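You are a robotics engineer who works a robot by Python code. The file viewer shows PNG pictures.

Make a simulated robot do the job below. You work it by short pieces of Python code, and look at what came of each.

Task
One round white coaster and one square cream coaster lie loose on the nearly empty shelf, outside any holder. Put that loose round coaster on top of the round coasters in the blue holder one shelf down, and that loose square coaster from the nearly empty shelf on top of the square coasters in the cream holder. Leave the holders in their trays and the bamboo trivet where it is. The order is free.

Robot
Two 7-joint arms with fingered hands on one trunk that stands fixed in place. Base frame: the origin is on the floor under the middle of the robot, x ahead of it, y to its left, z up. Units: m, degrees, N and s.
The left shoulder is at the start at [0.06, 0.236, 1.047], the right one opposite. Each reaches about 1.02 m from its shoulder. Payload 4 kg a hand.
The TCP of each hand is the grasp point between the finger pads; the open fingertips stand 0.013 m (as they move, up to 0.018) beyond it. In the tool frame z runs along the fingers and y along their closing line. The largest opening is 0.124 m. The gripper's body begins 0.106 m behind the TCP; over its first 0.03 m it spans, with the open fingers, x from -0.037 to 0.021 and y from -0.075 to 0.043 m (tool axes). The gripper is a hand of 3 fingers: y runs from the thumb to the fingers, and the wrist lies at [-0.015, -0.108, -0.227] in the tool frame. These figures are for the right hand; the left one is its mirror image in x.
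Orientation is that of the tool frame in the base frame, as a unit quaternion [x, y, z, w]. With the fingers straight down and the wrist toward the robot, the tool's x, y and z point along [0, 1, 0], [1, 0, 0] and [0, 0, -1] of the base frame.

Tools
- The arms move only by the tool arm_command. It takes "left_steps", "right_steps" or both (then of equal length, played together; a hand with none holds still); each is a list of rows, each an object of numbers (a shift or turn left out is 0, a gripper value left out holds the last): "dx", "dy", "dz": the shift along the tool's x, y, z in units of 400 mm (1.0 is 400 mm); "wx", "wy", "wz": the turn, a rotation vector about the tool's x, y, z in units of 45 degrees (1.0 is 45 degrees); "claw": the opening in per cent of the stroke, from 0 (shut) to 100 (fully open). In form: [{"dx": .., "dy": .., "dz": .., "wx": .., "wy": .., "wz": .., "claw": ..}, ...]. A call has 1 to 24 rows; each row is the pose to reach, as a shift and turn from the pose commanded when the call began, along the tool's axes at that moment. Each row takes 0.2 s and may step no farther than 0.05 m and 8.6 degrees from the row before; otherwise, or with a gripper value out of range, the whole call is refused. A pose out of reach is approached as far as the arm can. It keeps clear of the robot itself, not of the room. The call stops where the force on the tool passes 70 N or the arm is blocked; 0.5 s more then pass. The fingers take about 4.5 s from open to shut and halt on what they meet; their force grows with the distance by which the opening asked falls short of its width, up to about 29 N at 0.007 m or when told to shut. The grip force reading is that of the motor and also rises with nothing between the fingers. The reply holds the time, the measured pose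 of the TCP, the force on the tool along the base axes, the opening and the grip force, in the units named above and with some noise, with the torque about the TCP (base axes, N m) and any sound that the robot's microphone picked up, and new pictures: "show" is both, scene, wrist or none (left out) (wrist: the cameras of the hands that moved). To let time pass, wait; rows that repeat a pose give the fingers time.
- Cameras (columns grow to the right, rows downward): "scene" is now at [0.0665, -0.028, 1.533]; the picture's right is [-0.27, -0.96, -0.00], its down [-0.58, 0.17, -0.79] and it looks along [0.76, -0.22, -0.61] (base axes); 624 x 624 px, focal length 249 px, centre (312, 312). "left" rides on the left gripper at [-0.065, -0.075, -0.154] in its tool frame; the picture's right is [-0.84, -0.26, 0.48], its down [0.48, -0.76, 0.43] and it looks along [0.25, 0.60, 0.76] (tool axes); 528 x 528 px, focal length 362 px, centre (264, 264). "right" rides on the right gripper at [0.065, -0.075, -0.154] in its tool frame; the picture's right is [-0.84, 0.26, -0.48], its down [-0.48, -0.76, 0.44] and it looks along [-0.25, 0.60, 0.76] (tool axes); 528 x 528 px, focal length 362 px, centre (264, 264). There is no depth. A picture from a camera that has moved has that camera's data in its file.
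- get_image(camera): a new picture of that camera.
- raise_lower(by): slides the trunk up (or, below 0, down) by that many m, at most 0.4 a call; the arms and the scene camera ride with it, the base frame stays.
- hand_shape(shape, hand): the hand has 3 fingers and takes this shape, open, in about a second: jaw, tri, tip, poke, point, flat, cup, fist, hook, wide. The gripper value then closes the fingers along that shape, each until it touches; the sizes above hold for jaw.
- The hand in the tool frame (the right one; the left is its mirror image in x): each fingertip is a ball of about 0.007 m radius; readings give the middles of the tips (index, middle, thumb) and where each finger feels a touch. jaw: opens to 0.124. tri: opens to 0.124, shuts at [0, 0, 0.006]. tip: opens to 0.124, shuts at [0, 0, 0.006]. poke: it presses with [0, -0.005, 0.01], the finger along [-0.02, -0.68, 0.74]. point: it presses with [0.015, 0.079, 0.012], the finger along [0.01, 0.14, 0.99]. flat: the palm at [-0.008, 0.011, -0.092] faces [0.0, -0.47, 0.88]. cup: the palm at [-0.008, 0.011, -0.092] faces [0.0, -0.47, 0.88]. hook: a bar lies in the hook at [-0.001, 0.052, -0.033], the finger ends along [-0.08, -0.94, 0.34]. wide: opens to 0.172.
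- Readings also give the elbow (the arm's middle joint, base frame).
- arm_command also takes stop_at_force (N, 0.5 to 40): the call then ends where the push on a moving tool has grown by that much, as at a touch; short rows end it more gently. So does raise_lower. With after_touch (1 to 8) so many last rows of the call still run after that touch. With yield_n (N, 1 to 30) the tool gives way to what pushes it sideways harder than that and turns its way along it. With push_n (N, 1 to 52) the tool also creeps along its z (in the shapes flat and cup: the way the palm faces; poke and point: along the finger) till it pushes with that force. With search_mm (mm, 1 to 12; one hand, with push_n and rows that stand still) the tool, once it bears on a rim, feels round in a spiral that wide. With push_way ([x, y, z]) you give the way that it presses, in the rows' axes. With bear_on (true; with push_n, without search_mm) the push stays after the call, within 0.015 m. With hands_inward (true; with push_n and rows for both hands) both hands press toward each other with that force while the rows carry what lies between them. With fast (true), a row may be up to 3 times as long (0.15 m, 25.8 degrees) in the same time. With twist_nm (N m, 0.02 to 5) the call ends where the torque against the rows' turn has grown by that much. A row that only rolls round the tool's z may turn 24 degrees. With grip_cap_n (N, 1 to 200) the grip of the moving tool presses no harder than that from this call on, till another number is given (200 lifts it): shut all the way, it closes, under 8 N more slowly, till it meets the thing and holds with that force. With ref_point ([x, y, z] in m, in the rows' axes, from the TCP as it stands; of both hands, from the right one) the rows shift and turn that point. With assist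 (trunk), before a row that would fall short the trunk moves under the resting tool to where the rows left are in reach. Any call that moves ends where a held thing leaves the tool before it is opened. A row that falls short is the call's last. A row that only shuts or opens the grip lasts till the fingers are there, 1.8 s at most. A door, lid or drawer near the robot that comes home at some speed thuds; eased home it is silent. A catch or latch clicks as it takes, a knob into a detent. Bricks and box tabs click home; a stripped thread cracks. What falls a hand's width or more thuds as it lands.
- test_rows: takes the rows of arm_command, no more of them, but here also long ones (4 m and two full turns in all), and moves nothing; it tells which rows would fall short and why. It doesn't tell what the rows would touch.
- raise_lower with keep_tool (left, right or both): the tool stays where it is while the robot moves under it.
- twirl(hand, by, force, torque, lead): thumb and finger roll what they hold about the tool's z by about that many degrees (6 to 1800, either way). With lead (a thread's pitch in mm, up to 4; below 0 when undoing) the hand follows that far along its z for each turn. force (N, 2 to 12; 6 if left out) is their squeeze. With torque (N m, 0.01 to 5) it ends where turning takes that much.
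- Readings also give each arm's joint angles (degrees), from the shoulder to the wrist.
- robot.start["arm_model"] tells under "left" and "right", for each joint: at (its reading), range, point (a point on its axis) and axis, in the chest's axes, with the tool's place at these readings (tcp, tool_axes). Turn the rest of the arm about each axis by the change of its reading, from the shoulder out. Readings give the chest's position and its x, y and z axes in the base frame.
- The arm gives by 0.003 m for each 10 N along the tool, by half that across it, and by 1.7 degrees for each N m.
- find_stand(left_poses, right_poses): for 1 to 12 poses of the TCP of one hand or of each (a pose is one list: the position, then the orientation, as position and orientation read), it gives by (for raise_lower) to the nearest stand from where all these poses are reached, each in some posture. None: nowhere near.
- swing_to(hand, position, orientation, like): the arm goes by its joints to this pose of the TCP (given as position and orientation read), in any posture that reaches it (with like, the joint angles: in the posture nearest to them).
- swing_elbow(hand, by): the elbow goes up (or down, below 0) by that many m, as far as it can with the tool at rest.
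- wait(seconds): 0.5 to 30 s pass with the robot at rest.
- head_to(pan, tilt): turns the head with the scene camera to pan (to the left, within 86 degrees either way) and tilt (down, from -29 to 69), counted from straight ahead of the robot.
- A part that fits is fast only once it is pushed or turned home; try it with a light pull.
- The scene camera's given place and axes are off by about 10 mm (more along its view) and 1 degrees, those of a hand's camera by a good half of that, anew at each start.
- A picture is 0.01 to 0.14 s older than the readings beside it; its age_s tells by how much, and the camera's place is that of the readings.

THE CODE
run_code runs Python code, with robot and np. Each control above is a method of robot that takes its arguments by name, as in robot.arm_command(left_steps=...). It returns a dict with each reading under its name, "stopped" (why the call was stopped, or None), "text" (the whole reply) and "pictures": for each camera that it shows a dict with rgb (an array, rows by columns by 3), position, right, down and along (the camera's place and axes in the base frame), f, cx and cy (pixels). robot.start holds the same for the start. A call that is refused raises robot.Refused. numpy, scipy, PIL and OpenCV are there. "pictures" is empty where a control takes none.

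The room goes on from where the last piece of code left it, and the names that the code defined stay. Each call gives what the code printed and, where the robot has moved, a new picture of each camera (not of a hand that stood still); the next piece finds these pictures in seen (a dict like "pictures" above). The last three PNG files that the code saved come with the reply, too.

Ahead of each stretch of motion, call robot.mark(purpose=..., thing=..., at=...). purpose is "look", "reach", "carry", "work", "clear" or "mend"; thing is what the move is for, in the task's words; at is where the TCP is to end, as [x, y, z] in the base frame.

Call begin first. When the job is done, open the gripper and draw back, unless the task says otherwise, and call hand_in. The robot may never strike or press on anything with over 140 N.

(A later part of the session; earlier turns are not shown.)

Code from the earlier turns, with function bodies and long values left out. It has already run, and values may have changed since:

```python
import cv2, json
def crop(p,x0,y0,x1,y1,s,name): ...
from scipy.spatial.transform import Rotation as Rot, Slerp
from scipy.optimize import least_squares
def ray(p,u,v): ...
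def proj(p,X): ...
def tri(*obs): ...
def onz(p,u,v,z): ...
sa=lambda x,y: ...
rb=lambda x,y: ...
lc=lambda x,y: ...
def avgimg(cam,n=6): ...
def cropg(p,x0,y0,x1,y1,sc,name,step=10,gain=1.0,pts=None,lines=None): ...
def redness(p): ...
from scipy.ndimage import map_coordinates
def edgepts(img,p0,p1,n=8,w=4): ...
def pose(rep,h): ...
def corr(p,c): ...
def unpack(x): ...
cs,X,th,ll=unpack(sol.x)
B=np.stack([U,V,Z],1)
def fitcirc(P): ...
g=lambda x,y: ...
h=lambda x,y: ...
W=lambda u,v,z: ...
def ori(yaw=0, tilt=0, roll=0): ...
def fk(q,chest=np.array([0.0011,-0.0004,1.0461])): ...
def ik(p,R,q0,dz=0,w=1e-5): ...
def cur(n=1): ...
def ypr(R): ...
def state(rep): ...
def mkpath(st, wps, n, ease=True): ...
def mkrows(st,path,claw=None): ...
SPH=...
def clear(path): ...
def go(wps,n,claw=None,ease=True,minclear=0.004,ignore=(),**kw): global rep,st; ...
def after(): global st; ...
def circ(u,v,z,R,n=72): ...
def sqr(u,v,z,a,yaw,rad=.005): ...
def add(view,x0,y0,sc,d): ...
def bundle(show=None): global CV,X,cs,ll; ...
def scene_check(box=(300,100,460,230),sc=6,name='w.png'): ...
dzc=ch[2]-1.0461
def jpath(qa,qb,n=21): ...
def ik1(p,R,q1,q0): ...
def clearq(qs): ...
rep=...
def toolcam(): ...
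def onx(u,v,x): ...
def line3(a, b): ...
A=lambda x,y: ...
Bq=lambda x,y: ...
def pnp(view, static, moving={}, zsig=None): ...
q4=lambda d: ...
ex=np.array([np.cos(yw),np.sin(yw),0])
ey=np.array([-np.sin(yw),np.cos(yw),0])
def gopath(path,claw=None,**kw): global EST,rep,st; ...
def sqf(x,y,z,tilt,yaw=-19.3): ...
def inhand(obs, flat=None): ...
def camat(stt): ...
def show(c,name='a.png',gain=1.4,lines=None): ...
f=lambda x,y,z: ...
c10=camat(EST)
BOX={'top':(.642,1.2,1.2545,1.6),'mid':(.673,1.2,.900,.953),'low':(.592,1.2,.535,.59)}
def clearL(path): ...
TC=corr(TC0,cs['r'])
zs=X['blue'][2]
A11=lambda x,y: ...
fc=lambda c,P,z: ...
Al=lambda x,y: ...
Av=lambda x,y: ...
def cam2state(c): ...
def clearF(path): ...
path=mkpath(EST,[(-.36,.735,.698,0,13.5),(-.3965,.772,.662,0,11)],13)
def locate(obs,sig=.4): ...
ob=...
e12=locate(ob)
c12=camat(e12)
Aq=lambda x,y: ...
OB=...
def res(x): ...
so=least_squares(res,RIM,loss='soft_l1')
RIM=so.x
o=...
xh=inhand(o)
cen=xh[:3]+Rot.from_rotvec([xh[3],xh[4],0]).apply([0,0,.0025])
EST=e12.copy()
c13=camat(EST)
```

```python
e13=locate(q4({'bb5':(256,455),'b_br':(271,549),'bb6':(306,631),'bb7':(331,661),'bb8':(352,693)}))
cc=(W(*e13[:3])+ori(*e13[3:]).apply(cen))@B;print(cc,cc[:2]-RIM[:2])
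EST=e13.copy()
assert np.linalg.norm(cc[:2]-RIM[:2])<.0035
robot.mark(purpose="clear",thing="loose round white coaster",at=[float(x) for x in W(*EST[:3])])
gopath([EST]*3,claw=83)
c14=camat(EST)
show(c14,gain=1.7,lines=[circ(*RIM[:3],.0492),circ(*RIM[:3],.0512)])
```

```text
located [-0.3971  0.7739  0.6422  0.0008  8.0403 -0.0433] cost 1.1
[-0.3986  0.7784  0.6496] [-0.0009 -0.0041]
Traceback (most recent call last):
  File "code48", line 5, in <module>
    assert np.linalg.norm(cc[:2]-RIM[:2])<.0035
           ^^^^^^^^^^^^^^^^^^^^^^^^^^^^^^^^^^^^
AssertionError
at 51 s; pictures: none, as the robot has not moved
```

```python
a=EST+[.0007,.0016,0.0002,0,0,0]
robot.mark(purpose="carry",thing="loose round white coaster",at=[float(x) for x in W(*a[:3])])
gopath([a]*6,claw=[60,60,60,83,83,83])
c14=camat(EST)
show(c14,gain=1.7,lines=[circ(*RIM[:3],.0492),circ(*RIM[:3],.0512)])
```

```text
clear {('wrist', 'mid'): 0.02, ('thumb', 'low'): 0.0278}
view 14 state [-0.3965  0.7768  0.6402 -0.0332  8.1333 -0.1359] stopped None elbow [-0.0366  0.5328  0.9587]
time: 53.1
right_position: [0.8294, -0.2697, 0.6402]
right_orientation: [0.922, 0.381, 0.026, 0.066]
right_wrist_force: [-0.1, 0.1, 0.3]
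right_mean force: [0.05, 0.29, 0.05]
right_wrist_torque: [0.01, -0.01, 0.01]
right_opening: 0.1036
right_gripper_force: 0.0
right_shape: jaw
right_fingertips: [[0.008, 0.0591, 0.0049], [-0.0091, 0.059, 0.0047], [0.0005, -0.0594, 0.0043]]
right_joint angles: [11.4, 55.1, 31.6, 73.3, -98.3, 67.1, 97.0]
right_elbow: [0.4023, -0.3513, 0.9587]
right joints allow a turn about the tool's z of: [60.0, -130.0]
chest position: [0.0026, -0.0013, 0.7867]
EST [-0.3964  0.776   0.6416 -0.0111  8.0729 -0.0757]
tips [[-0.4044  0.8352  0.6451]
 [-0.3873  0.8351  0.6453]
 [-0.3969  0.7178  0.629 ]]
at 53 s; pictures: scene, right, a.png
```

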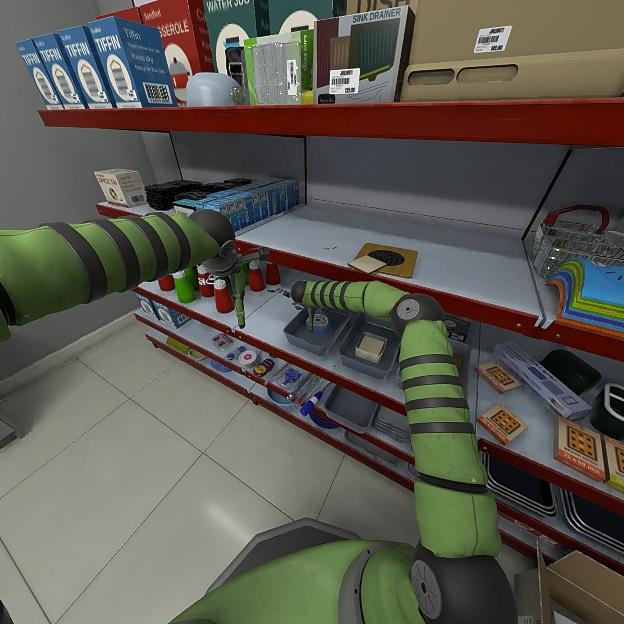

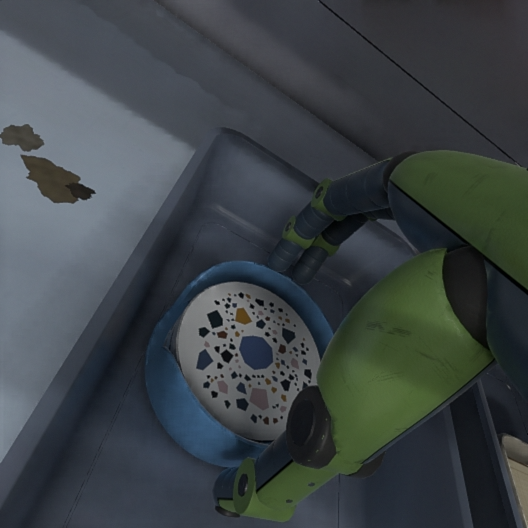

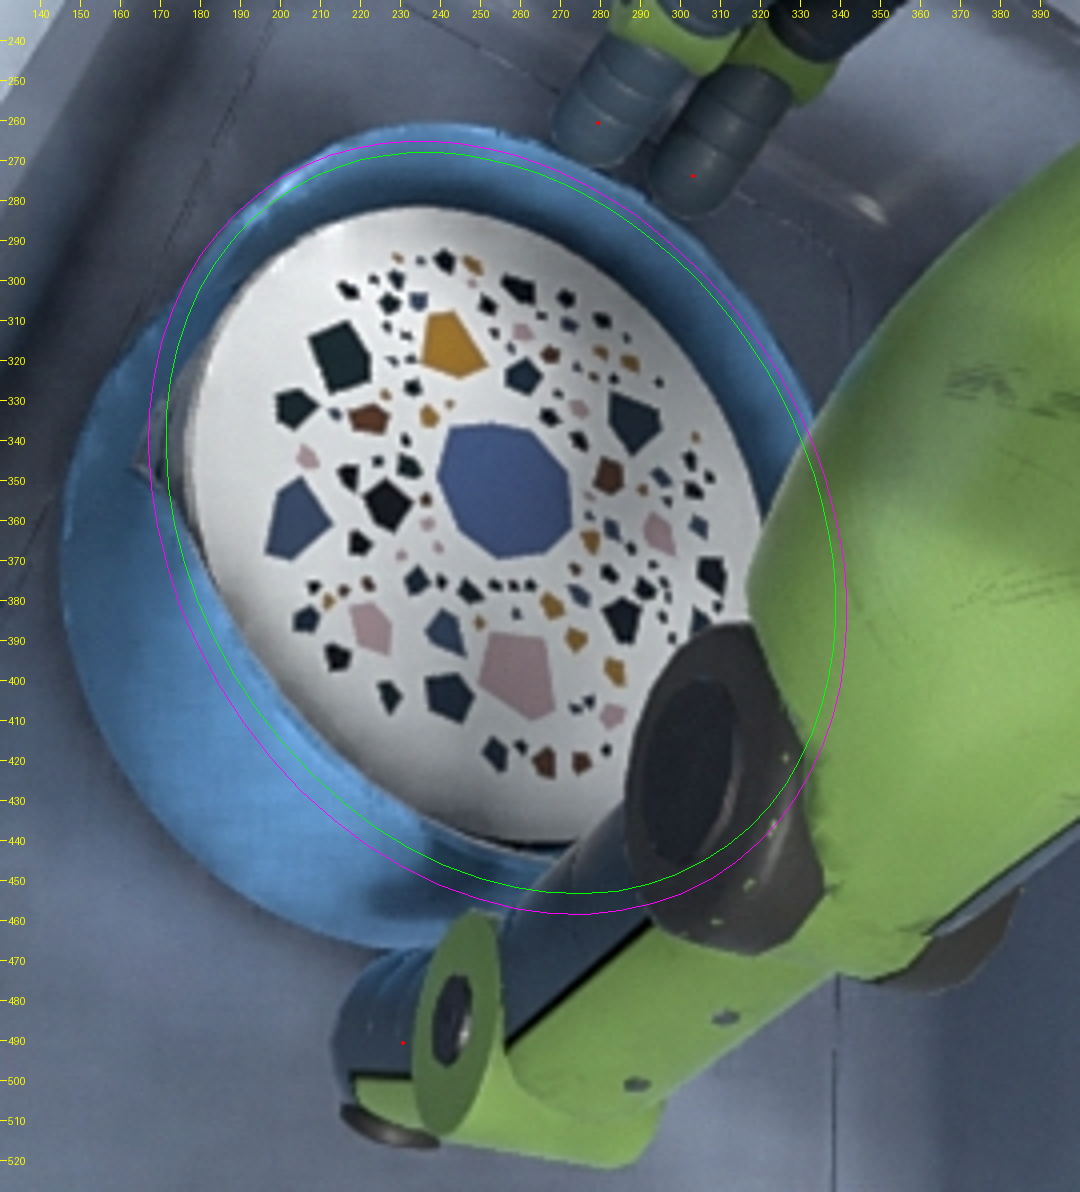

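```python
o=q4({'round':(505,490),'c_or':(451,346),'c_sq':(340,357),'c_sp':(372,627),'c_tri':(634,420),'c_bl':(295,522),'c_bk':(388,504),'c_br':(369,418),'c_g2':(295,408),'c_g3':(523,376),'c_s1':(337,657),'c_s2':(446,633),'c_s3':(519,289),'c_pink':(518,674),'c_p2':(659,533)})
x=inhand(o);print((W(*EST[:3])+ori(*EST[3:]).apply(x[:3]))@B)
# square coaster from view 10
f=lambda x,y,z:onz(c10,130+x/4,230+y/4,z)@B
for n,q in {'L':(212,712),'F':(765,966),'near1':(250,755),'near2':(410,826),'near3':(640,922),'near4':(730,957),'right':(782,820),'right2':(783,920),'left':(270,530),'left2':(222,660)}.items():
    a=f(*q,.9625);print(n,a,a@ex,a@ey)
# cream holder
A1=lambda x,y:(95+x/8,360+y/8);Ar=lambda x,y:(110+x/11,235+y/11);A2=lambda x,y:(290+x/8,385+y/8);A0=lambda x,y:(100+x/5,340+y/5)
def sdbox(P,u,v,yaw,a,b,rad):
    c,s_=np.cos(np.radians(yaw)),np.sin(np.radians(yaw));d=P[:2]-[u,v];q=np.abs([c*d[0]+s_*d[1],-s_*d[0]+c*d[1]])-[a/2-rad,b/2-rad]
    return np.linalg.norm(np.maximum(q,0))+min(max(q),0)-rad
ST=[('v1',A1(*q)) for q in [(385,197),(460,220),(680,300),(738,330),(728,480),(660,720),(625,785),(560,772),(280,690),(205,640),(240,530),(335,275)]]+[('r',Ar(*q)) for q in [(270,298),(540,233),(612,227),(660,325),(745,495),(765,565),(690,600),(440,675),(350,685),(300,580),(220,390),(200,325)]]+[('v11',A2(*q)) for q in [(778,160),(820,370),(842,530)]]
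HO=[('v1',A1(*q),1) for q in [(400,103),(500,135),(720,222),(810,275),(803,385),(730,690),(708,780)]]+[('v1',A1(*q),0) for q in [(355,165),(290,335),(185,590),(182,650),(280,700),(580,797),(660,812),(700,745)]]+[('r',Ar(*q),0) for q in [(168,292),(215,430),(300,630),(365,703),(460,688)]]+[('r',Ar(*q),1) for q in [(260,230),(580,156)]]+[('v11',A2(*q),0) for q in [(380,382),(620,482),(860,577),(935,598),(953,540),(932,420)]]+[('v11',A2(*q),1) for q in [(975,560),(940,400)]]
def res(x): return [sdbox(onz(CV[k],*q,x[0])@B,*x[1:6],.005)/.0005 for k,q in ST]
so=least_squares(res,[.622,-.16,.758,0,.076,.081],x_scale='jac');print('stack',so.x,np.round(so.fun,1));STK=so.x
def res(x): return [(sdbox(onz(CV[k],*q,x[0])@B,*x[1:7])-.002*o)/.0005 for k,q,o in HO]
so=least_squares(res,[.632,-.16,.758,0,.09,.095,.008],x_scale='jac');print('holder',so.x,np.round(so.fun,1));HLD=so.x
```

```text
in tool [0.0033 0.0029 0.0113] [  7.8247  -0.1572 -17.9646] cost 13.38
[-0.3997  0.7804  0.6309]
L [-0.2586  0.6897  0.9625] -0.4719869353792457 0.5654650889695073
F [-0.1913  0.6631  0.9625] -0.3996953947620969 0.5626058382674374
near1 [-0.2545  0.6854  0.9625] -0.4667028789538006 0.5627276253771536
near2 [-0.2363  0.6784  0.9625] -0.4472494295203859 0.562137649158111
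near3 [-0.2081  0.6682  0.9625] -0.4172383954607123 0.561868493593936
near4 [-0.1962  0.6642  0.9625] -0.4047115429405165 0.5620340692503958
right [-0.1825  0.6794  0.9625] -0.3967574499810476 0.58090857624702
right2 [-0.1867  0.6679  0.9625] -0.3969233172411299 0.5686552373216808
left [-0.2507  0.7115  0.9625] -0.4717759552626006 0.5886871883665035
left2 [-0.2573  0.6954  0.9625] -0.4726318349387457 0.5712829113383978
stack [ 0.6256 -0.1596  0.756   2.6001  0.0768  0.0819] [ 0.   1.1  1.8 -1.   2.6 -0.2 -0.7  0.8  2.7 -0.1  0.2  0.5  0.5 -0.3
 -0.8 -1.4  0.8 -0.9  0.6 -0.8 -0.9  0.  -0.8 -0.5  0.3  0.2 -1.6]
holder [ 0.6351 -0.1601  0.7581  1.9935  0.0886  0.0999  0.0105] [ 0.6 -0.3 -0.3  0.2  0.1  0.8  1.  -1.3 -2.  -0.9  0.2 -0.6 -0.9  0.1
 -0.8 -0.4 -0.5 -0.8 -1.3  1.1  1.7  2.3  0.7  1.3  0.8  1.  -1.3 -0.5
  0.6 -0.5]
at 53 s; pictures: none, as the robot has not moved
```

```python
path=mkpath(EST,[(-.396,.771,.664,0,11),(-.36,.73,.70,0,13.5),(-.29,.665,.714,-2,14)],12)
clearF(path);clearL(path)
robot.mark(purpose="clear",thing="loose round white coaster",at=[float(x) for x in W(*path[-1,:3])])
gopath(path)
c15=camat(EST)
cropg(c15,10,160,200,340,6,'a.png',gain=1.6,lines=[circ(*RIM[:3],.0512)])
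```

```text
forearm-shelf 0.0193 forearm-square 0.0449 elbow [0.0538 0.4798 1.0727] [ 14.  33.  34. 108. -98.  73. 116.]
left clearance 0.102 q1 [11. 11. 10. 10. 11. 11. 12. 12. 13. 13. 14. 14.] q2 [55. 54. 53. 51. 47. 44. 41. 38. 36. 34. 33. 33.]
clear {('wrist', 'mid'): 0.0199, ('thumb', 'low'): 0.0294, ('flange', 'mid'): 0.0201}
view 15 state [-0.2909  0.666   0.7135 -1.7956 13.7193  0.0114] stopped None elbow [0.0563 0.4795 1.0742]
time: 56.1
right_position: [0.6764, -0.2659, 0.7135]
right_orientation: [0.923, 0.365, 0.044, 0.111]
right_wrist_force: [0.1, 0.5, 0.5]
right_wrist_torque: [-0.01, 0.02, 0.02]
right_opening: 0.1036
right_gripper_force: 0.1
right_shape: jaw
right_fingertips: [[0.008, 0.0591, 0.0049], [-0.0091, 0.059, 0.0047], [0.0005, -0.0594, 0.0043]]
right_joint angles: [14.1, 32.7, 34.5, 108.1, -98.2, 72.9, 115.6]
right_elbow: [0.2989, -0.3792, 1.0742]
right joints allow a turn about the tool's z of: [90.0, -70.0]
chest position: [0.0022, -0.0013, 0.7868]
EST [-0.2903  0.6654  0.7138 -1.9285 13.9018  0.004 ]
at 56 s; pictures: scene, right, a.png
```

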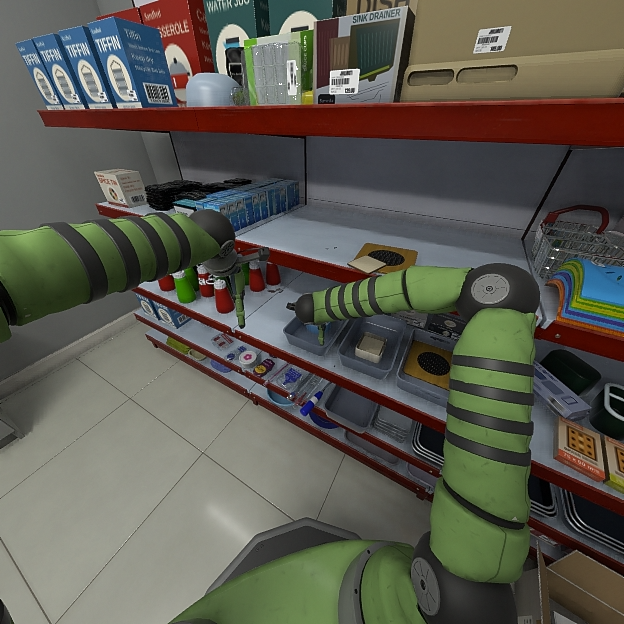

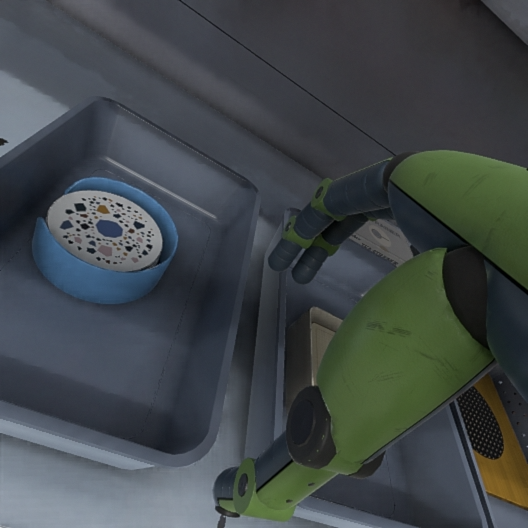

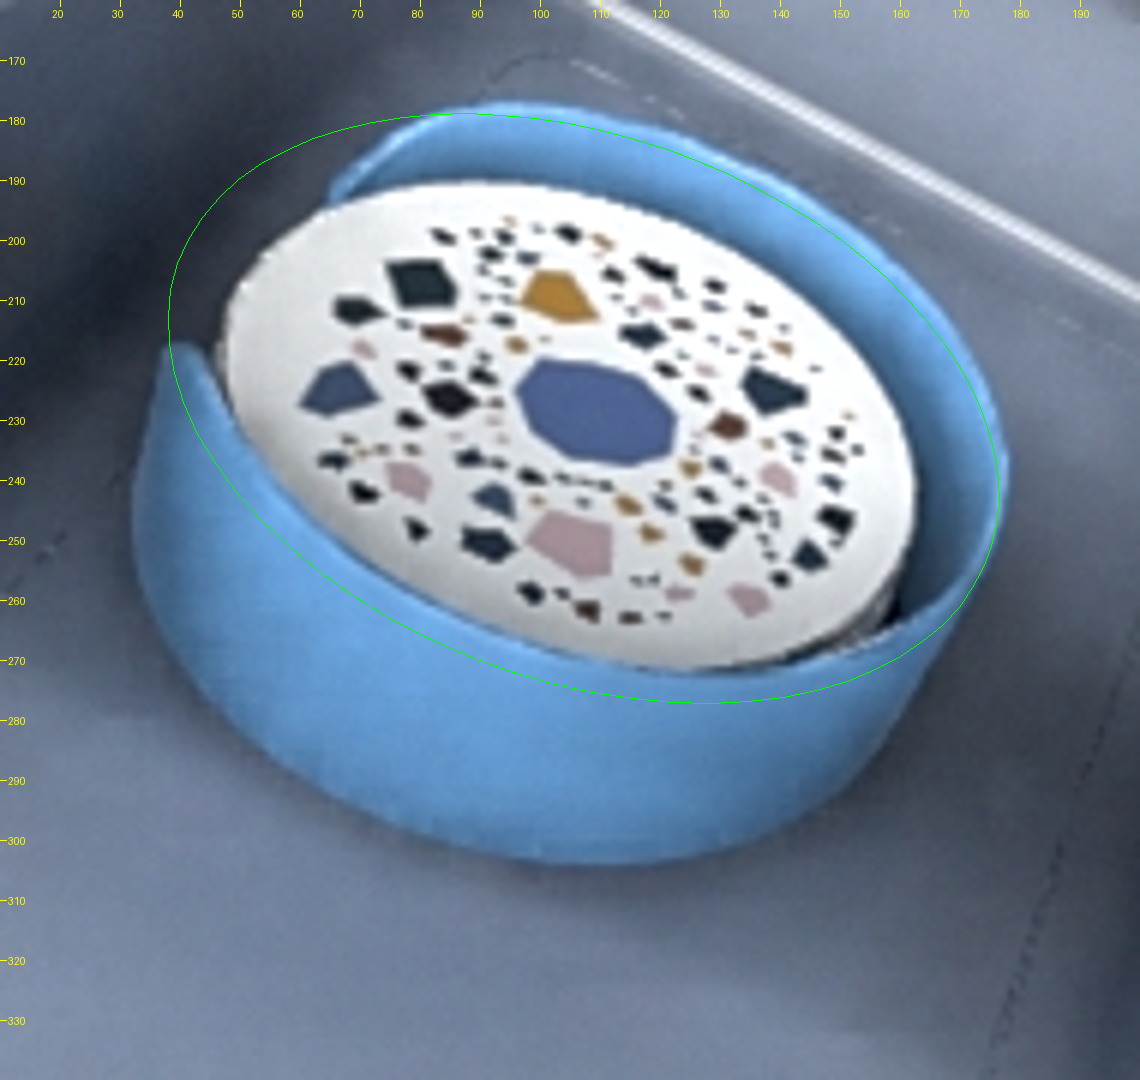

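```python
SPH['pip']=([0,.070,-.038],.018)
sqpts=np.array([ex*(-.4346+a)+ey*(.603+b)+[0,0,.96] for a in np.linspace(-.04,.04,9) for b in np.linspace(-.043,.043,9)])
def clearS(path):
    out={}
    for a in path:
        for k,(o,rad) in SPH.items():
            c=(W(*a[:3])+ori(*a[3:]).apply(o))@B;out[k]=min(out.get(k,1),round(float(np.linalg.norm(sqpts-c,axis=1).min()-rad),4))
    print('square clearance',out)
hov=sqf(-.4346,.594,.975,16,-19.7)
path=mkpath(EST,[(-.24,.60,.73,-8,13),(-.2,.563,.79,-15,10),(-.19,.555,.90,-19,8),(-.195,.575,.985,-19.7,10),(-.208,.65,.998,-19.7,14),hov],24)
clearL(path);clearS(path)
robot.mark(purpose="reach",thing="loose square cream coaster",at=[float(x) for x in W(*sqf(-.4346,.5978,.952,16)[:3])])
gopath(path,claw=83)
c16=camat(EST)
def rect(xc,yc,z,a,b,e1=ex,e2=ey): return [W(*(e1*(xc+i*a/2)+e2*(yc+j*b/2)+[0,0,z])) for i,j in [(1,1),(-1,1),(-1,-1),(1,-1),(1,1)]]
show(c16,lines=[rect(-.4346,.603,.9625,.076,.0815),[W(-.3,.6788,.953),W(-.1,.6788,.953)],[W(-.3,.674,.949),W(-.1,.674,.949)]])
```

```text
left clearance 0.039 q1 [14. 14. 14. 13. 13. 13. 13. 13. 13. 13. 13. 13. 12. 12. 11. 10.  9.  9.
  9. 10. 10. 11. 11. 11.] q2 [33. 32. 30. 28. 26. 24. 21. 18. 15. 13. 11. 10.  9.  9.  9. 10. 11. 13.
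 15. 17. 19. 20. 21. 21.]
square clearance {'wrist': 0.1453, 'flange': 0.1178, 'cam': 0.1518, 'knuck': 0.0624, 'pip': 0.0291, 'tips': 0.0175, 'thumb': 0.0174, 'thumb2': 0.0531}
clear {('pip', 'mid'): 0.038, ('tips', 'mid'): 0.0224, ('thumb', 'mid'): 0.0148}
view 16 state [ -0.2141   0.7031   0.9737 -19.9792  15.7627  -0.0754] stopped None elbow [0.0968 0.4229 1.1263]
time: 61.2
right_position: [0.6482, -0.3464, 0.9737]
right_orientation: [0.967, 0.214, 0.029, 0.134]
right_wrist_force: [-0.2, -0.4, 0.4]
right_wrist_torque: [0.01, 0.01, -0.01]
right_opening: 0.1036
right_gripper_force: 0.1
right_shape: jaw
right_fingertips: [[0.008, 0.0591, 0.0049], [-0.0091, 0.059, 0.0047], [0.0005, -0.0594, 0.0043]]
right_joint angles: [10.7, 20.6, 38.5, 82.6, -83.2, 93.9, 91.8]
right_elbow: [0.2303, -0.3677, 1.1263]
right joints allow a turn about the tool's z of: [60.0, -170.0]
chest position: [0.0021, -0.0013, 0.787]
EST [ -0.2139   0.7039   0.9745 -19.7977  15.917   -0.0264]
tips [[-0.2017  0.7613  0.986 ]
 [-0.1857  0.7554  0.9862]
 [-0.2333  0.6514  0.9541]]
at 61 s; pictures: scene, right, a.png
```

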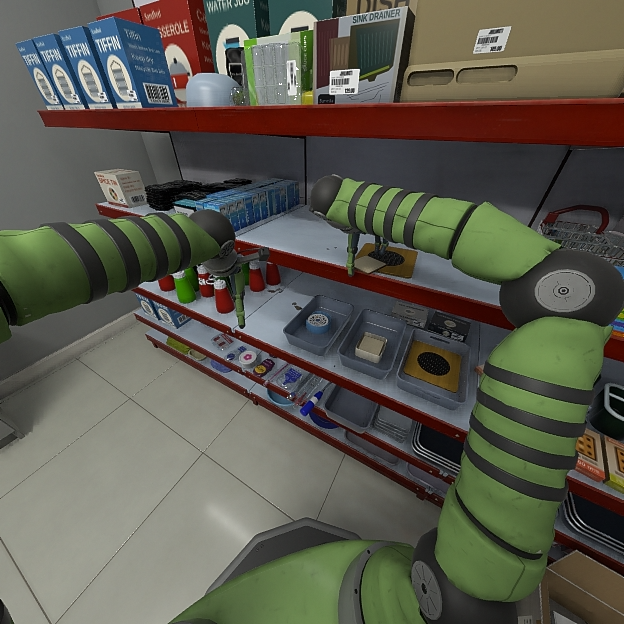

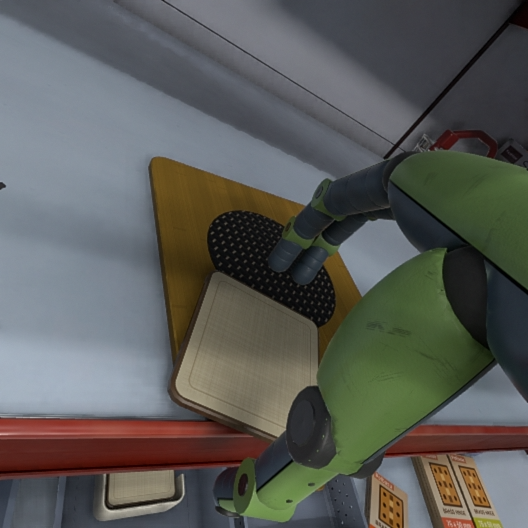

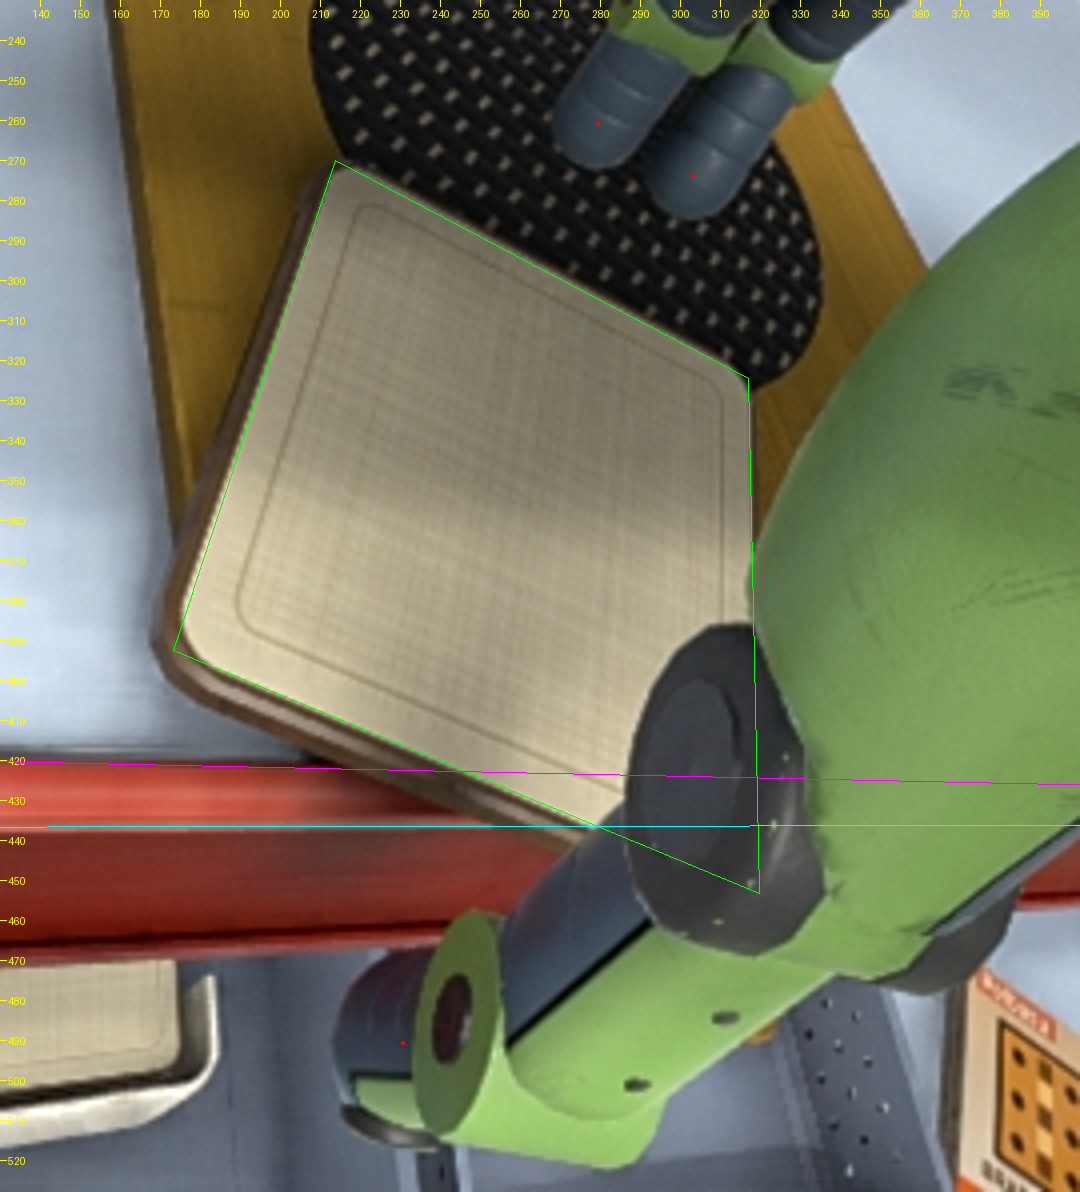

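```python
a=sqf(-.4335,.5975,.9585,16,-19.5);b=sqf(-.4335,.5975,.9487,16,-19.5)
path=np.r_[mkpath(EST,[sqf(-.434,.5975,.967,16,-19.6),a],7),mkpath(np.array(a),[b],14,ease=False)]
gopath(path,claw=[83]*7+[75.5]*14,stop_at_force=4.5)
c17=camat(EST)
show(c17,lines=[rect(-.4346,.603,.9625,.076,.0815),[W(-.3,.6788,.953),W(-.1,.6788,.953)],[W(-.3,.674,.949),W(-.1,.674,.949)]])
```

```text
clear {('tips', 'mid'): -0.0039, ('thumb', 'mid'): 0.0117, ('pip', 'mid'): 0.0335, ('thumb2', 'mid'): 0.0353}
view 17 state [ -0.2114   0.7084   0.9551 -19.3096  16.6976   0.3294] stopped stopped in row 19 (right hand): the force on the tool changed by as much as was asked; the commanded pose now lies on the row's line, as far along as the tool got elbow [0.1015 0.4213 1.1236]
time: 66.4
right_position: [0.6501, -0.352, 0.9551]
right_orientation: [0.965, 0.22, 0.035, 0.141]
right_wrist_force: [0.6, 0.3, 2.7]
right_wrist_torque: [-0.11, -0.05, 0.07]
right_opening: 0.0943
right_gripper_force: 0.2
right_shape: jaw
right_fingertips: [[0.0065, 0.0546, 0.0055], [-0.0087, 0.0538, 0.0043], [0.0007, -0.0545, 0.0066]]
right_touch: [-, [-0.0106, 0.054, 0.0132], -]
right_joint angles: [12.1, 19.7, 37.7, 86.5, -83.6, 90.8, 94.3]
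right_elbow: [0.2258, -0.3699, 1.1236]
right joints allow a turn about the tool's z of: [70.0, -170.0]
chest position: [0.0021, -0.0012, 0.787]
stopped in row 19 (right hand): the force on the tool changed by as much as was asked; the commanded pose now lies on the row's line, as far along as the tool got
EST [ -0.2114   0.7084   0.9551 -19.3096  16.6976   0.3294]
tips [[-0.1998  0.7614  0.9656]
 [-0.1858  0.7553  0.9664]
 [-0.2288  0.6612  0.9331]]
at 66 s; pictures: scene, right, a.png
```

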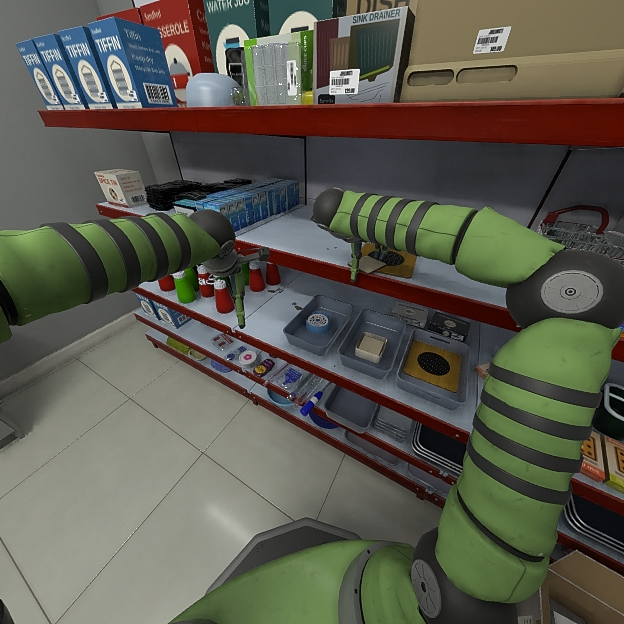

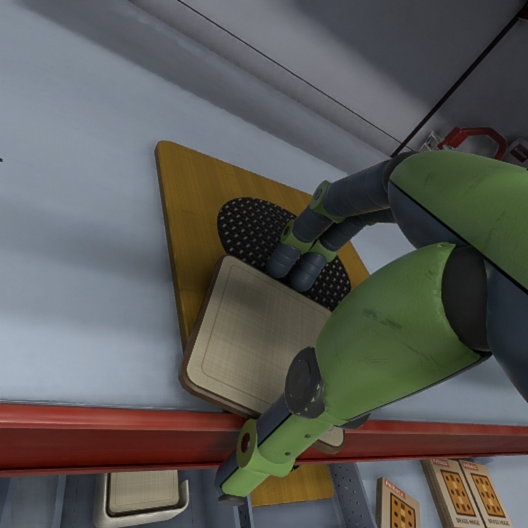

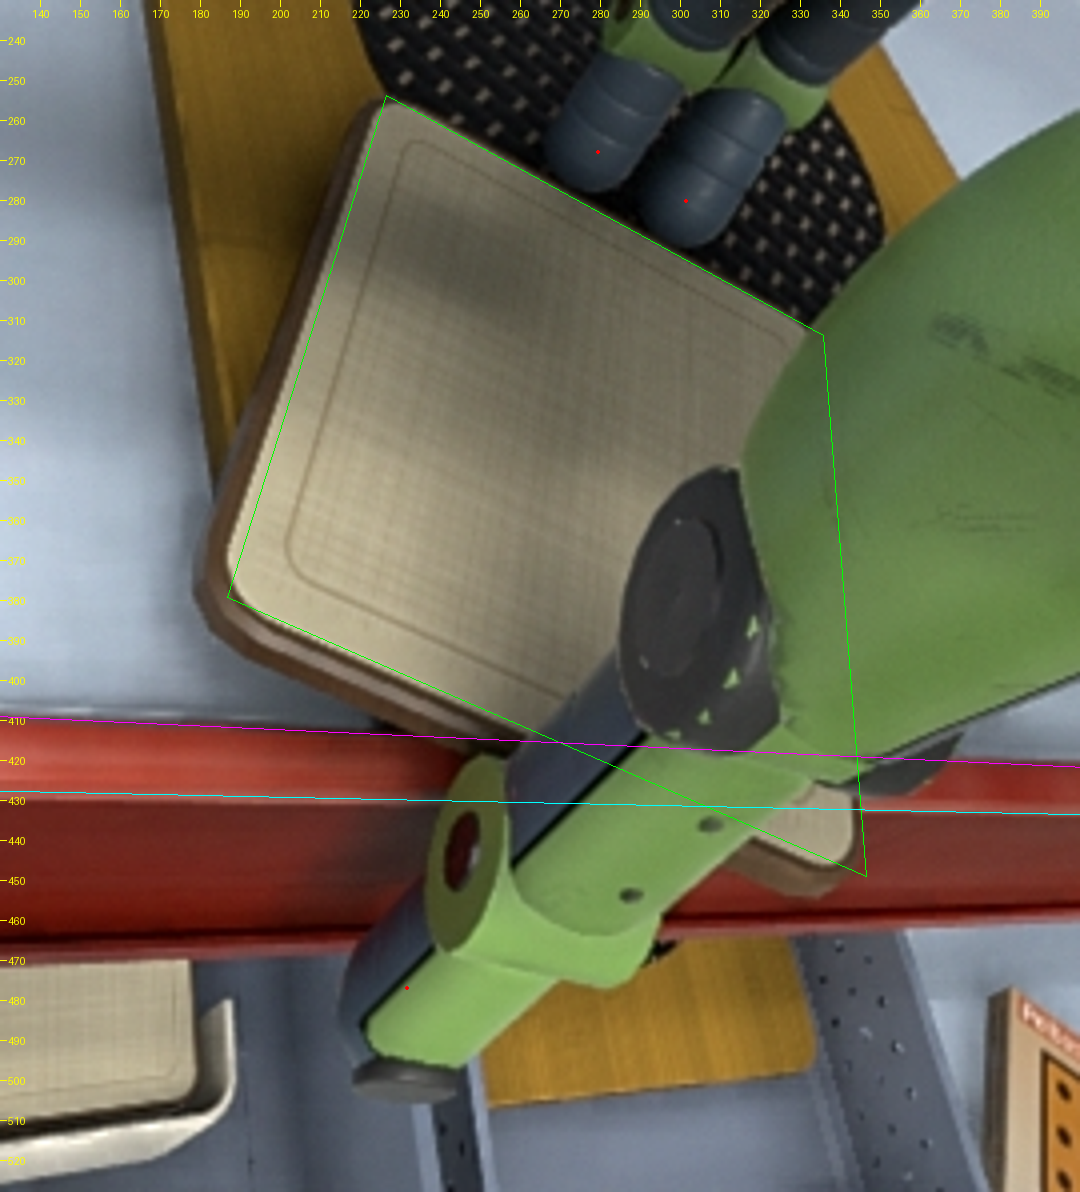

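```python
EST=np.array(sqf(-.4335,.598,.9545,16.2,-19.45));EST[5]=.1
a=sqf(-.4338,.5975,.956,16.2,-19.45);b=sqf(-.4338,.573,.956,16.2,-19.45)
robot.mark(purpose="work",thing="loose square cream coaster",at=[float(x) for x in W(*b[:3])])
gopath(np.r_[[a],mkpath(np.array(a),[b],11)],stop_at_force=5)
c18=camat(EST)
edges=[[W(-.3,.6788,.953),W(-.1,.6788,.953)],[W(-.3,.674,.949),W(-.1,.674,.949)],[W(-.26,.6882,.9569),W(-.1,.706,.9569)]]
show(c18,lines=[rect(-.4346,.580,.9625,.076,.0815)]+edges)
```

```text
clear {('tips', 'mid'): 0.0037, ('thumb', 'mid'): 0.0117}
view 18 state [ -0.2194   0.6833   0.9546 -19.3142  15.7216   0.1966] stopped None elbow [0.1009 0.4155 1.1277]
time: 69.2
right_position: [0.638, -0.3286, 0.9546]
right_orientation: [0.966, 0.22, 0.032, 0.133]
right_wrist_force: [0.7, -0.6, -0.1]
right_wrist_torque: [0.04, 0.01, 0.01]
right_opening: 0.094
right_gripper_force: 0.2
right_shape: jaw
right_fingertips: [[0.0065, 0.0546, 0.0055], [-0.0087, 0.0538, 0.0043], [0.0007, -0.0545, 0.0066]]
right_joint angles: [10.0, 19.4, 38.1, 87.6, -82.2, 93.0, 95.8]
right_elbow: [0.2221, -0.3654, 1.1277]
right joints allow a turn about the tool's z of: [70.0, -180.0]
chest position: [0.0021, -0.0013, 0.787]
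EST [ -0.2198   0.6839   0.9555 -19.4025  16.0326   0.0688]
tips [[-0.208   0.737   0.9653]
 [-0.194   0.7309  0.9662]
 [-0.2373  0.6364  0.9341]]
at 69 s; pictures: scene, right, a.png
```

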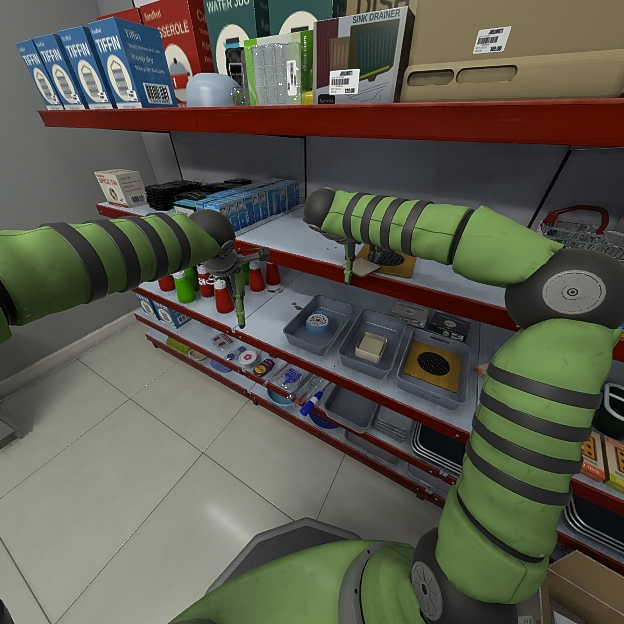

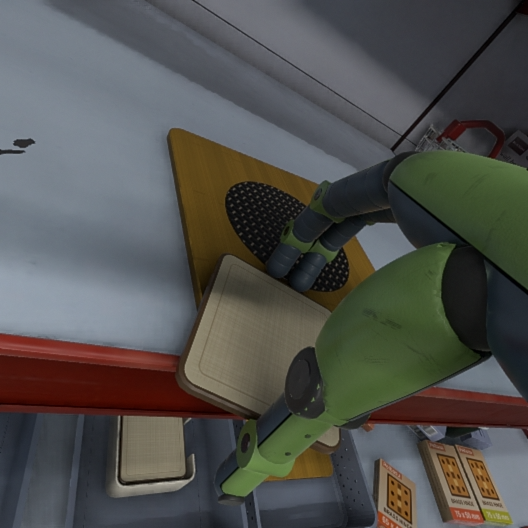

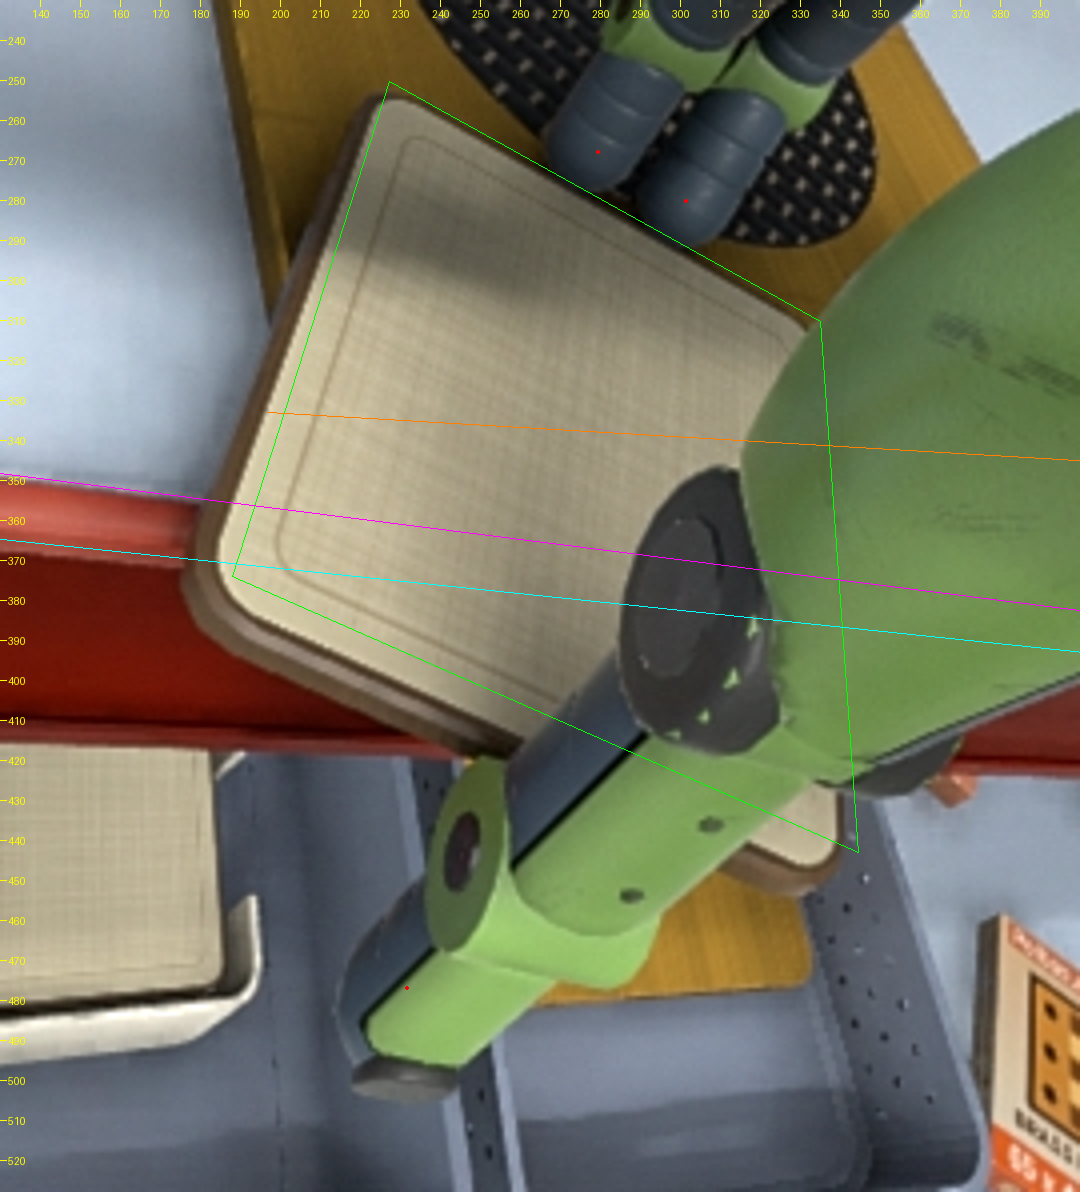

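```python
def tolocal(c,uv,x):
    R=Rot.from_euler('ZXY',x[3:6],degrees=True);o,d=ray(c,*uv);o=R.inv().apply(o@B-x[:3]);d=R.inv().apply(d@B)
    return (o-d*o[2]/d[2])[:2]
def toworld(x,P): return (x[:3]+Rot.from_euler('ZXY',x[3:6],degrees=True).apply(P))@B.T
def sqobs(c,x,dims,mask=None,w=.003):
    g=c['rgb'].astype(float).mean(-1);out=[]
    for kind in (0,1):
        hx,hy=dims[2*kind]/2,dims[2*kind+1]/2
        for ax in (0,1):
            for sg in (-1,1):
                for t in np.linspace(-.8,.8,15):
                    ss=np.arange(-w,w,.0001);pr=0
                    for dt in (-.04,0,.04):
                        P=np.zeros((len(ss),3));P[:,ax]=sg*((hx,hy)[ax]+ss);P[:,1-ax]=(t+dt)*(hx,hy)[1-ax]
                        uv=proj(c,toworld(x,P));pr=pr+map_coordinates(g,[uv[:,1]-.5,uv[:,0]-.5],order=1,mode='nearest')/3
                        if dt==0: uv0=uv
                    if mask is not None and any(cv2.pointPolygonTest(mask,tuple(map(float,uv0[i])),True)>-3 for i in (0,-1)): continue
                    if kind==0:
                        lo=pr.min();hi=pr[:6].mean()
                        if hi-lo<15: continue
                        i=np.argmax(pr<(hi+lo)/2)
                    else: i=np.argmin(pr-np.linspace(pr[:5].mean(),pr[-5:].mean(),len(pr)))
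                    out.append((kind,ax,sg,uv0[i]))
    return out
def sqfit(c,x0,dims,mask,free=range(6),fitdims=False):
    x=np.array(x0,float);dims=np.array(dims,float);free=list(free)
    for w in (.0035,.0025,.002):
        ob=sqobs(c,x,dims,mask,w)
        def un(y):
            xx=x.copy();xx[free]=y[:len(free)];return xx,(y[len(free):] if fitdims else dims)
        def res(y):
            xx,d=un(y);return [(sg*tolocal(c,uv,xx)[ax]-d[2*k+ax]/2)/.0002 for k,ax,sg,uv in ob]
        so=least_squares(res,np.r_[x[free],dims if fitdims else []],loss='cauchy',x_scale='jac');x,dims=un(so.x)
    print('sq',x,dims,len(ob),'med res mm',round(np.median(abs(so.fun))*.2,3));return x,dims
M4=lambda P:np.array([[130+a/4,230+b/4] for a,b in P],np.float32)
m16=M4([(1080,140),(800,460),(745,620),(670,640),(620,780),(620,810),(420,915),(330,1000),(330,1190),(1080,1190)])
m17=M4([(1080,110),(800,330),(740,460),(670,480),(615,620),(615,660),(420,800),(330,1000),(330,1190),(700,920),(690,880),(810,785),(1080,800)])
c0=ex*-.4346+ey*.603
x16,DIM=sqfit(c16,[c0[0],c0[1],.9625,-19.4,0,0],[.076,.0815,.064,.0695],m16,free=[0,1,3],fitdims=True)
x17,_=sqfit(c17,x16,DIM,m17)
c0=ex*-.4355+ey*.5775
x18,_=sqfit(c18,[c0[0],c0[1],.9625,-20,0,0],DIM,m17)
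sqfit(c18,[c0[0],c0[1],.9625,-20,0,0],DIM,m17,free=[0,1,2,3])
print('edge V at COM',.6904+.113*(x18[0]+.24))
f=lambda x,y,z:onz(c18,130+x/4,230+y/4,z)@B
print('lip',f(100,487,.953),f(100,560,.949),f(100,741,.903),'BL',onz(c18,173,129,.957)@B,'scr',onz(c18,24,143,.95)@B)
f=lambda x,y,z:onz(c16,130+x/4,230+y/4,z)@B
print('lip16',f(100,762,.953),f(100,831,.949),f(100,961,.903))
```

```text
sq [ -0.2109   0.7131   0.9625 -19.7501   0.       0.    ] [0.0765 0.0831 0.0655 0.0716] 96 med res mm 0.046
sq [ -0.2116   0.7132   0.9621 -19.8318   0.0054   0.0589] [0.0765 0.0831 0.0655 0.0716] 75 med res mm 0.026
sq [ -0.2202   0.6895   0.9615 -20.4884   0.3984   0.0786] [0.0765 0.0831 0.0655 0.0716] 75 med res mm 0.019
sq [ -0.2206   0.6889   0.9623 -20.5994   0.       0.    ] [0.0765 0.0831 0.0655 0.0716] 75 med res mm 0.022
edge V at COM 0.6926395707293642
lip [-0.2775  0.6787  0.953 ] [-0.2759  0.6729  0.949 ] [-0.2592  0.6736  0.903 ] BL [-0.2684  0.8669  0.957 ] scr [-0.3482  0.7932  0.95  ]
lip16 [-0.2644  0.679   0.953 ] [-0.2629  0.6736  0.949 ] [-0.2461  0.6739  0.903 ]
at 69 s; pictures: none, as the robot has not moved
```

```python
a=EST+np.r_[ey*.0026-ex*.0008+[0,0,.0015],0,0,0]
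robot.mark(purpose="work",thing="loose square cream coaster",at=[float(x) for x in W(*a[:3])])
gopath(mkpath(EST,[a],4))
c19=camat(EST)
show(c19,lines=[rect(-.4358,.5778,.9625,.0765,.0831)]+edges)
```

```text
clear {('tips', 'mid'): 0.0032, ('thumb', 'mid'): 0.0325}
view 19 state [ -0.2191   0.6878   0.957  -19.3142  15.7216   0.1966] stopped None elbow [0.1002 0.4178 1.1286]
time: 70.5
right_position: [0.641, -0.332, 0.957]
right_orientation: [0.966, 0.22, 0.032, 0.133]
right_wrist_force: [-0.4, 0.5, 0.0]
right_wrist_torque: [-0.01, -0.02, -0.05]
right_opening: 0.094
right_gripper_force: 0.0
right_shape: jaw
right_fingertips: [[0.0065, 0.0546, 0.0055], [-0.0087, 0.0538, 0.0043], [-0.0008, -0.0565, 0.0058]]
right_joint angles: [10.1, 19.6, 37.9, 87.1, -82.3, 92.8, 95.4]
right_elbow: [0.2242, -0.3665, 1.1286]
right joints allow a turn about the tool's z of: [70.0, -170.0]
chest position: [0.0021, -0.0013, 0.787]
EST [ -0.2195   0.687    0.957  -19.3716  15.9237   0.1135]
tips [[-0.2077  0.7401  0.9667]
 [-0.1938  0.7341  0.9676]
 [-0.2363  0.637   0.9359]]
at 71 s; pictures: scene, a.png
```

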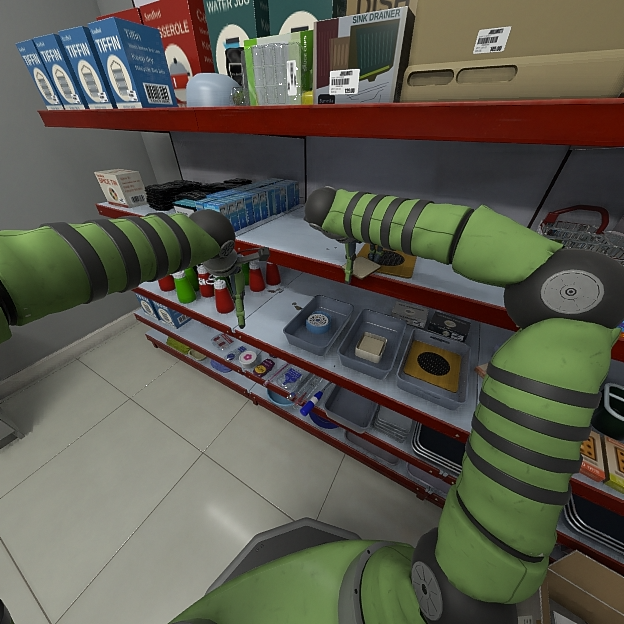

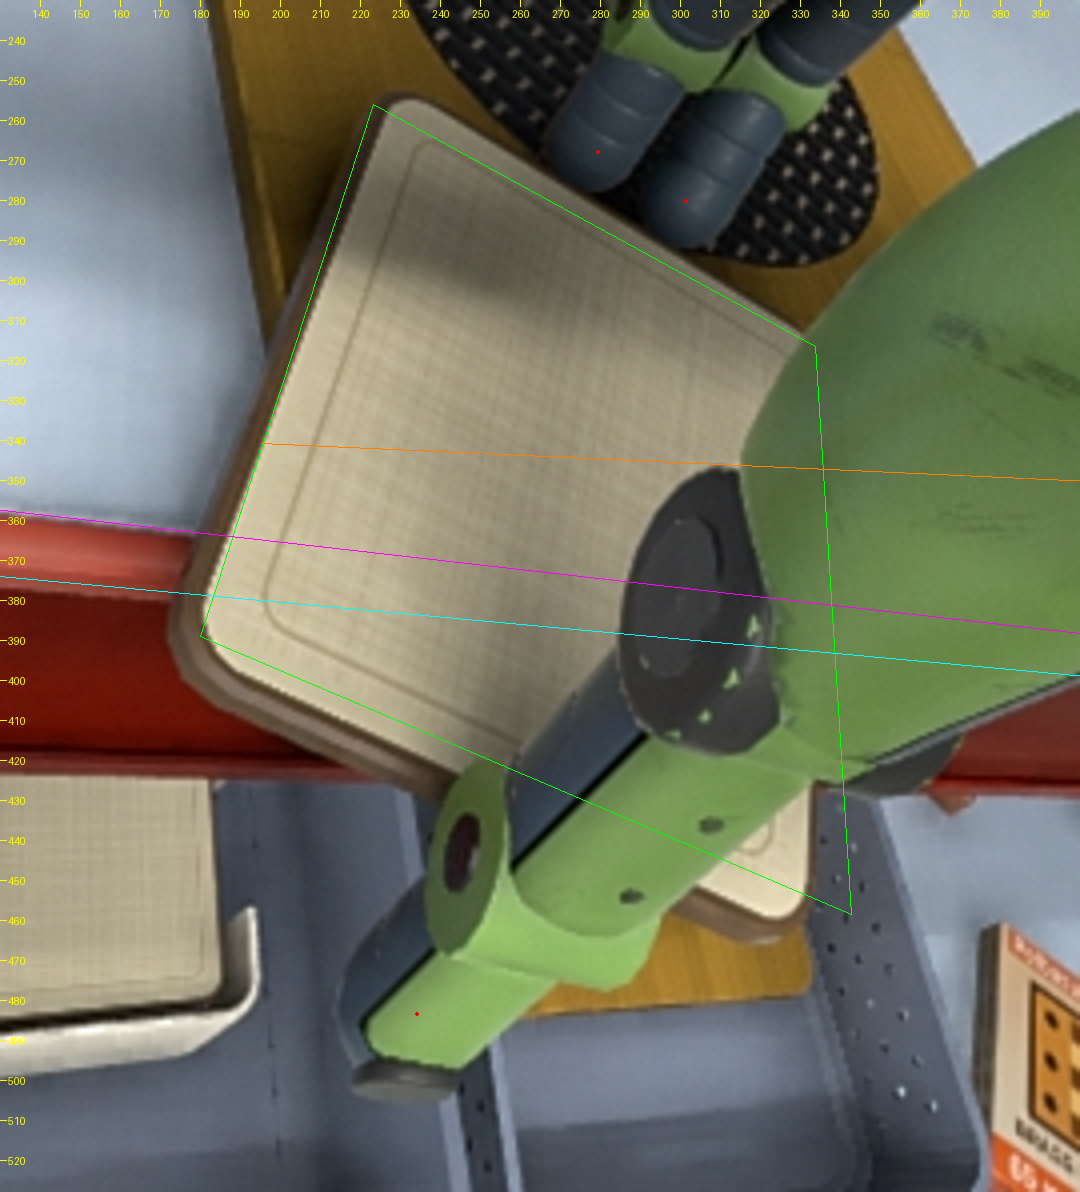

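```python
x19,_=sqfit(c19,[-.2202,.689,.961,-20.5,5,2.5],DIM,m17)
x19,_=sqfit(c19,x19,DIM,m17)
HY=.0430
def report(x):
    R=Rot.from_euler('ZXY',x[3:6],degrees=True)
    for n,P in {'far top':[0,HY,0],'near top':[0,-HY,0]}.items():
        a=x[:3]+R.apply(P);print(n,a,round(a@ex,4),round(a@ey,4))
    p_,R_=W(*EST[:3]),ori(*EST[3:]);o=rep['right_opening']/2+.007
    for n,t in {'index':[.008,o,.005],'middle':[-.009,o,.005],'IP':[-.0475+(.094-rep['right_opening'])*1.5,-.0185,0]}.items():
        if n=='IP': t=[.002,t[0],t[1]]
        print(n,'in coaster frame',R.inv().apply((p_+R_.apply(t))@B-x[:3]))
    for t in rep.get('right_touch',[]):
        if hasattr(t,'__len__') and len(t)==3: print('touch',R.inv().apply((p_+R_.apply(t))@B-x[:3]))
report(x19)
P=np.array([[i*DIM[0]/2,j*DIM[1]/2,0] for i,j in [(1,1),(-1,1),(-1,-1),(1,-1),(1,1)]])
show(c19,lines=[toworld(x19,P)])
```

```text
sq [ -0.2199   0.6893   0.9612 -20.008    6.0889   2.7642] [0.0765 0.0831 0.0655 0.0716] 73 med res mm 0.022
sq [ -0.2199   0.6893   0.9612 -20.0058   6.089    2.7668] [0.0765 0.0831 0.0655 0.0716] 73 med res mm 0.01
far top [-0.2053  0.7295  0.9658] -0.4349 0.6207
near top [-0.2346  0.6492  0.9567] -0.4359 0.5351
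index in coaster frame [-0.0074  0.0515 -0.    ]
middle in coaster frame [0.0096 0.0517 0.0008]
IP in coaster frame [-0.0005 -0.0524  0.0061]
tips [[-0.2077  0.7401  0.9667]
 [-0.1938  0.7341  0.9676]
 [-0.2363  0.637   0.9359]]
at 71 s; pictures: a.png
```

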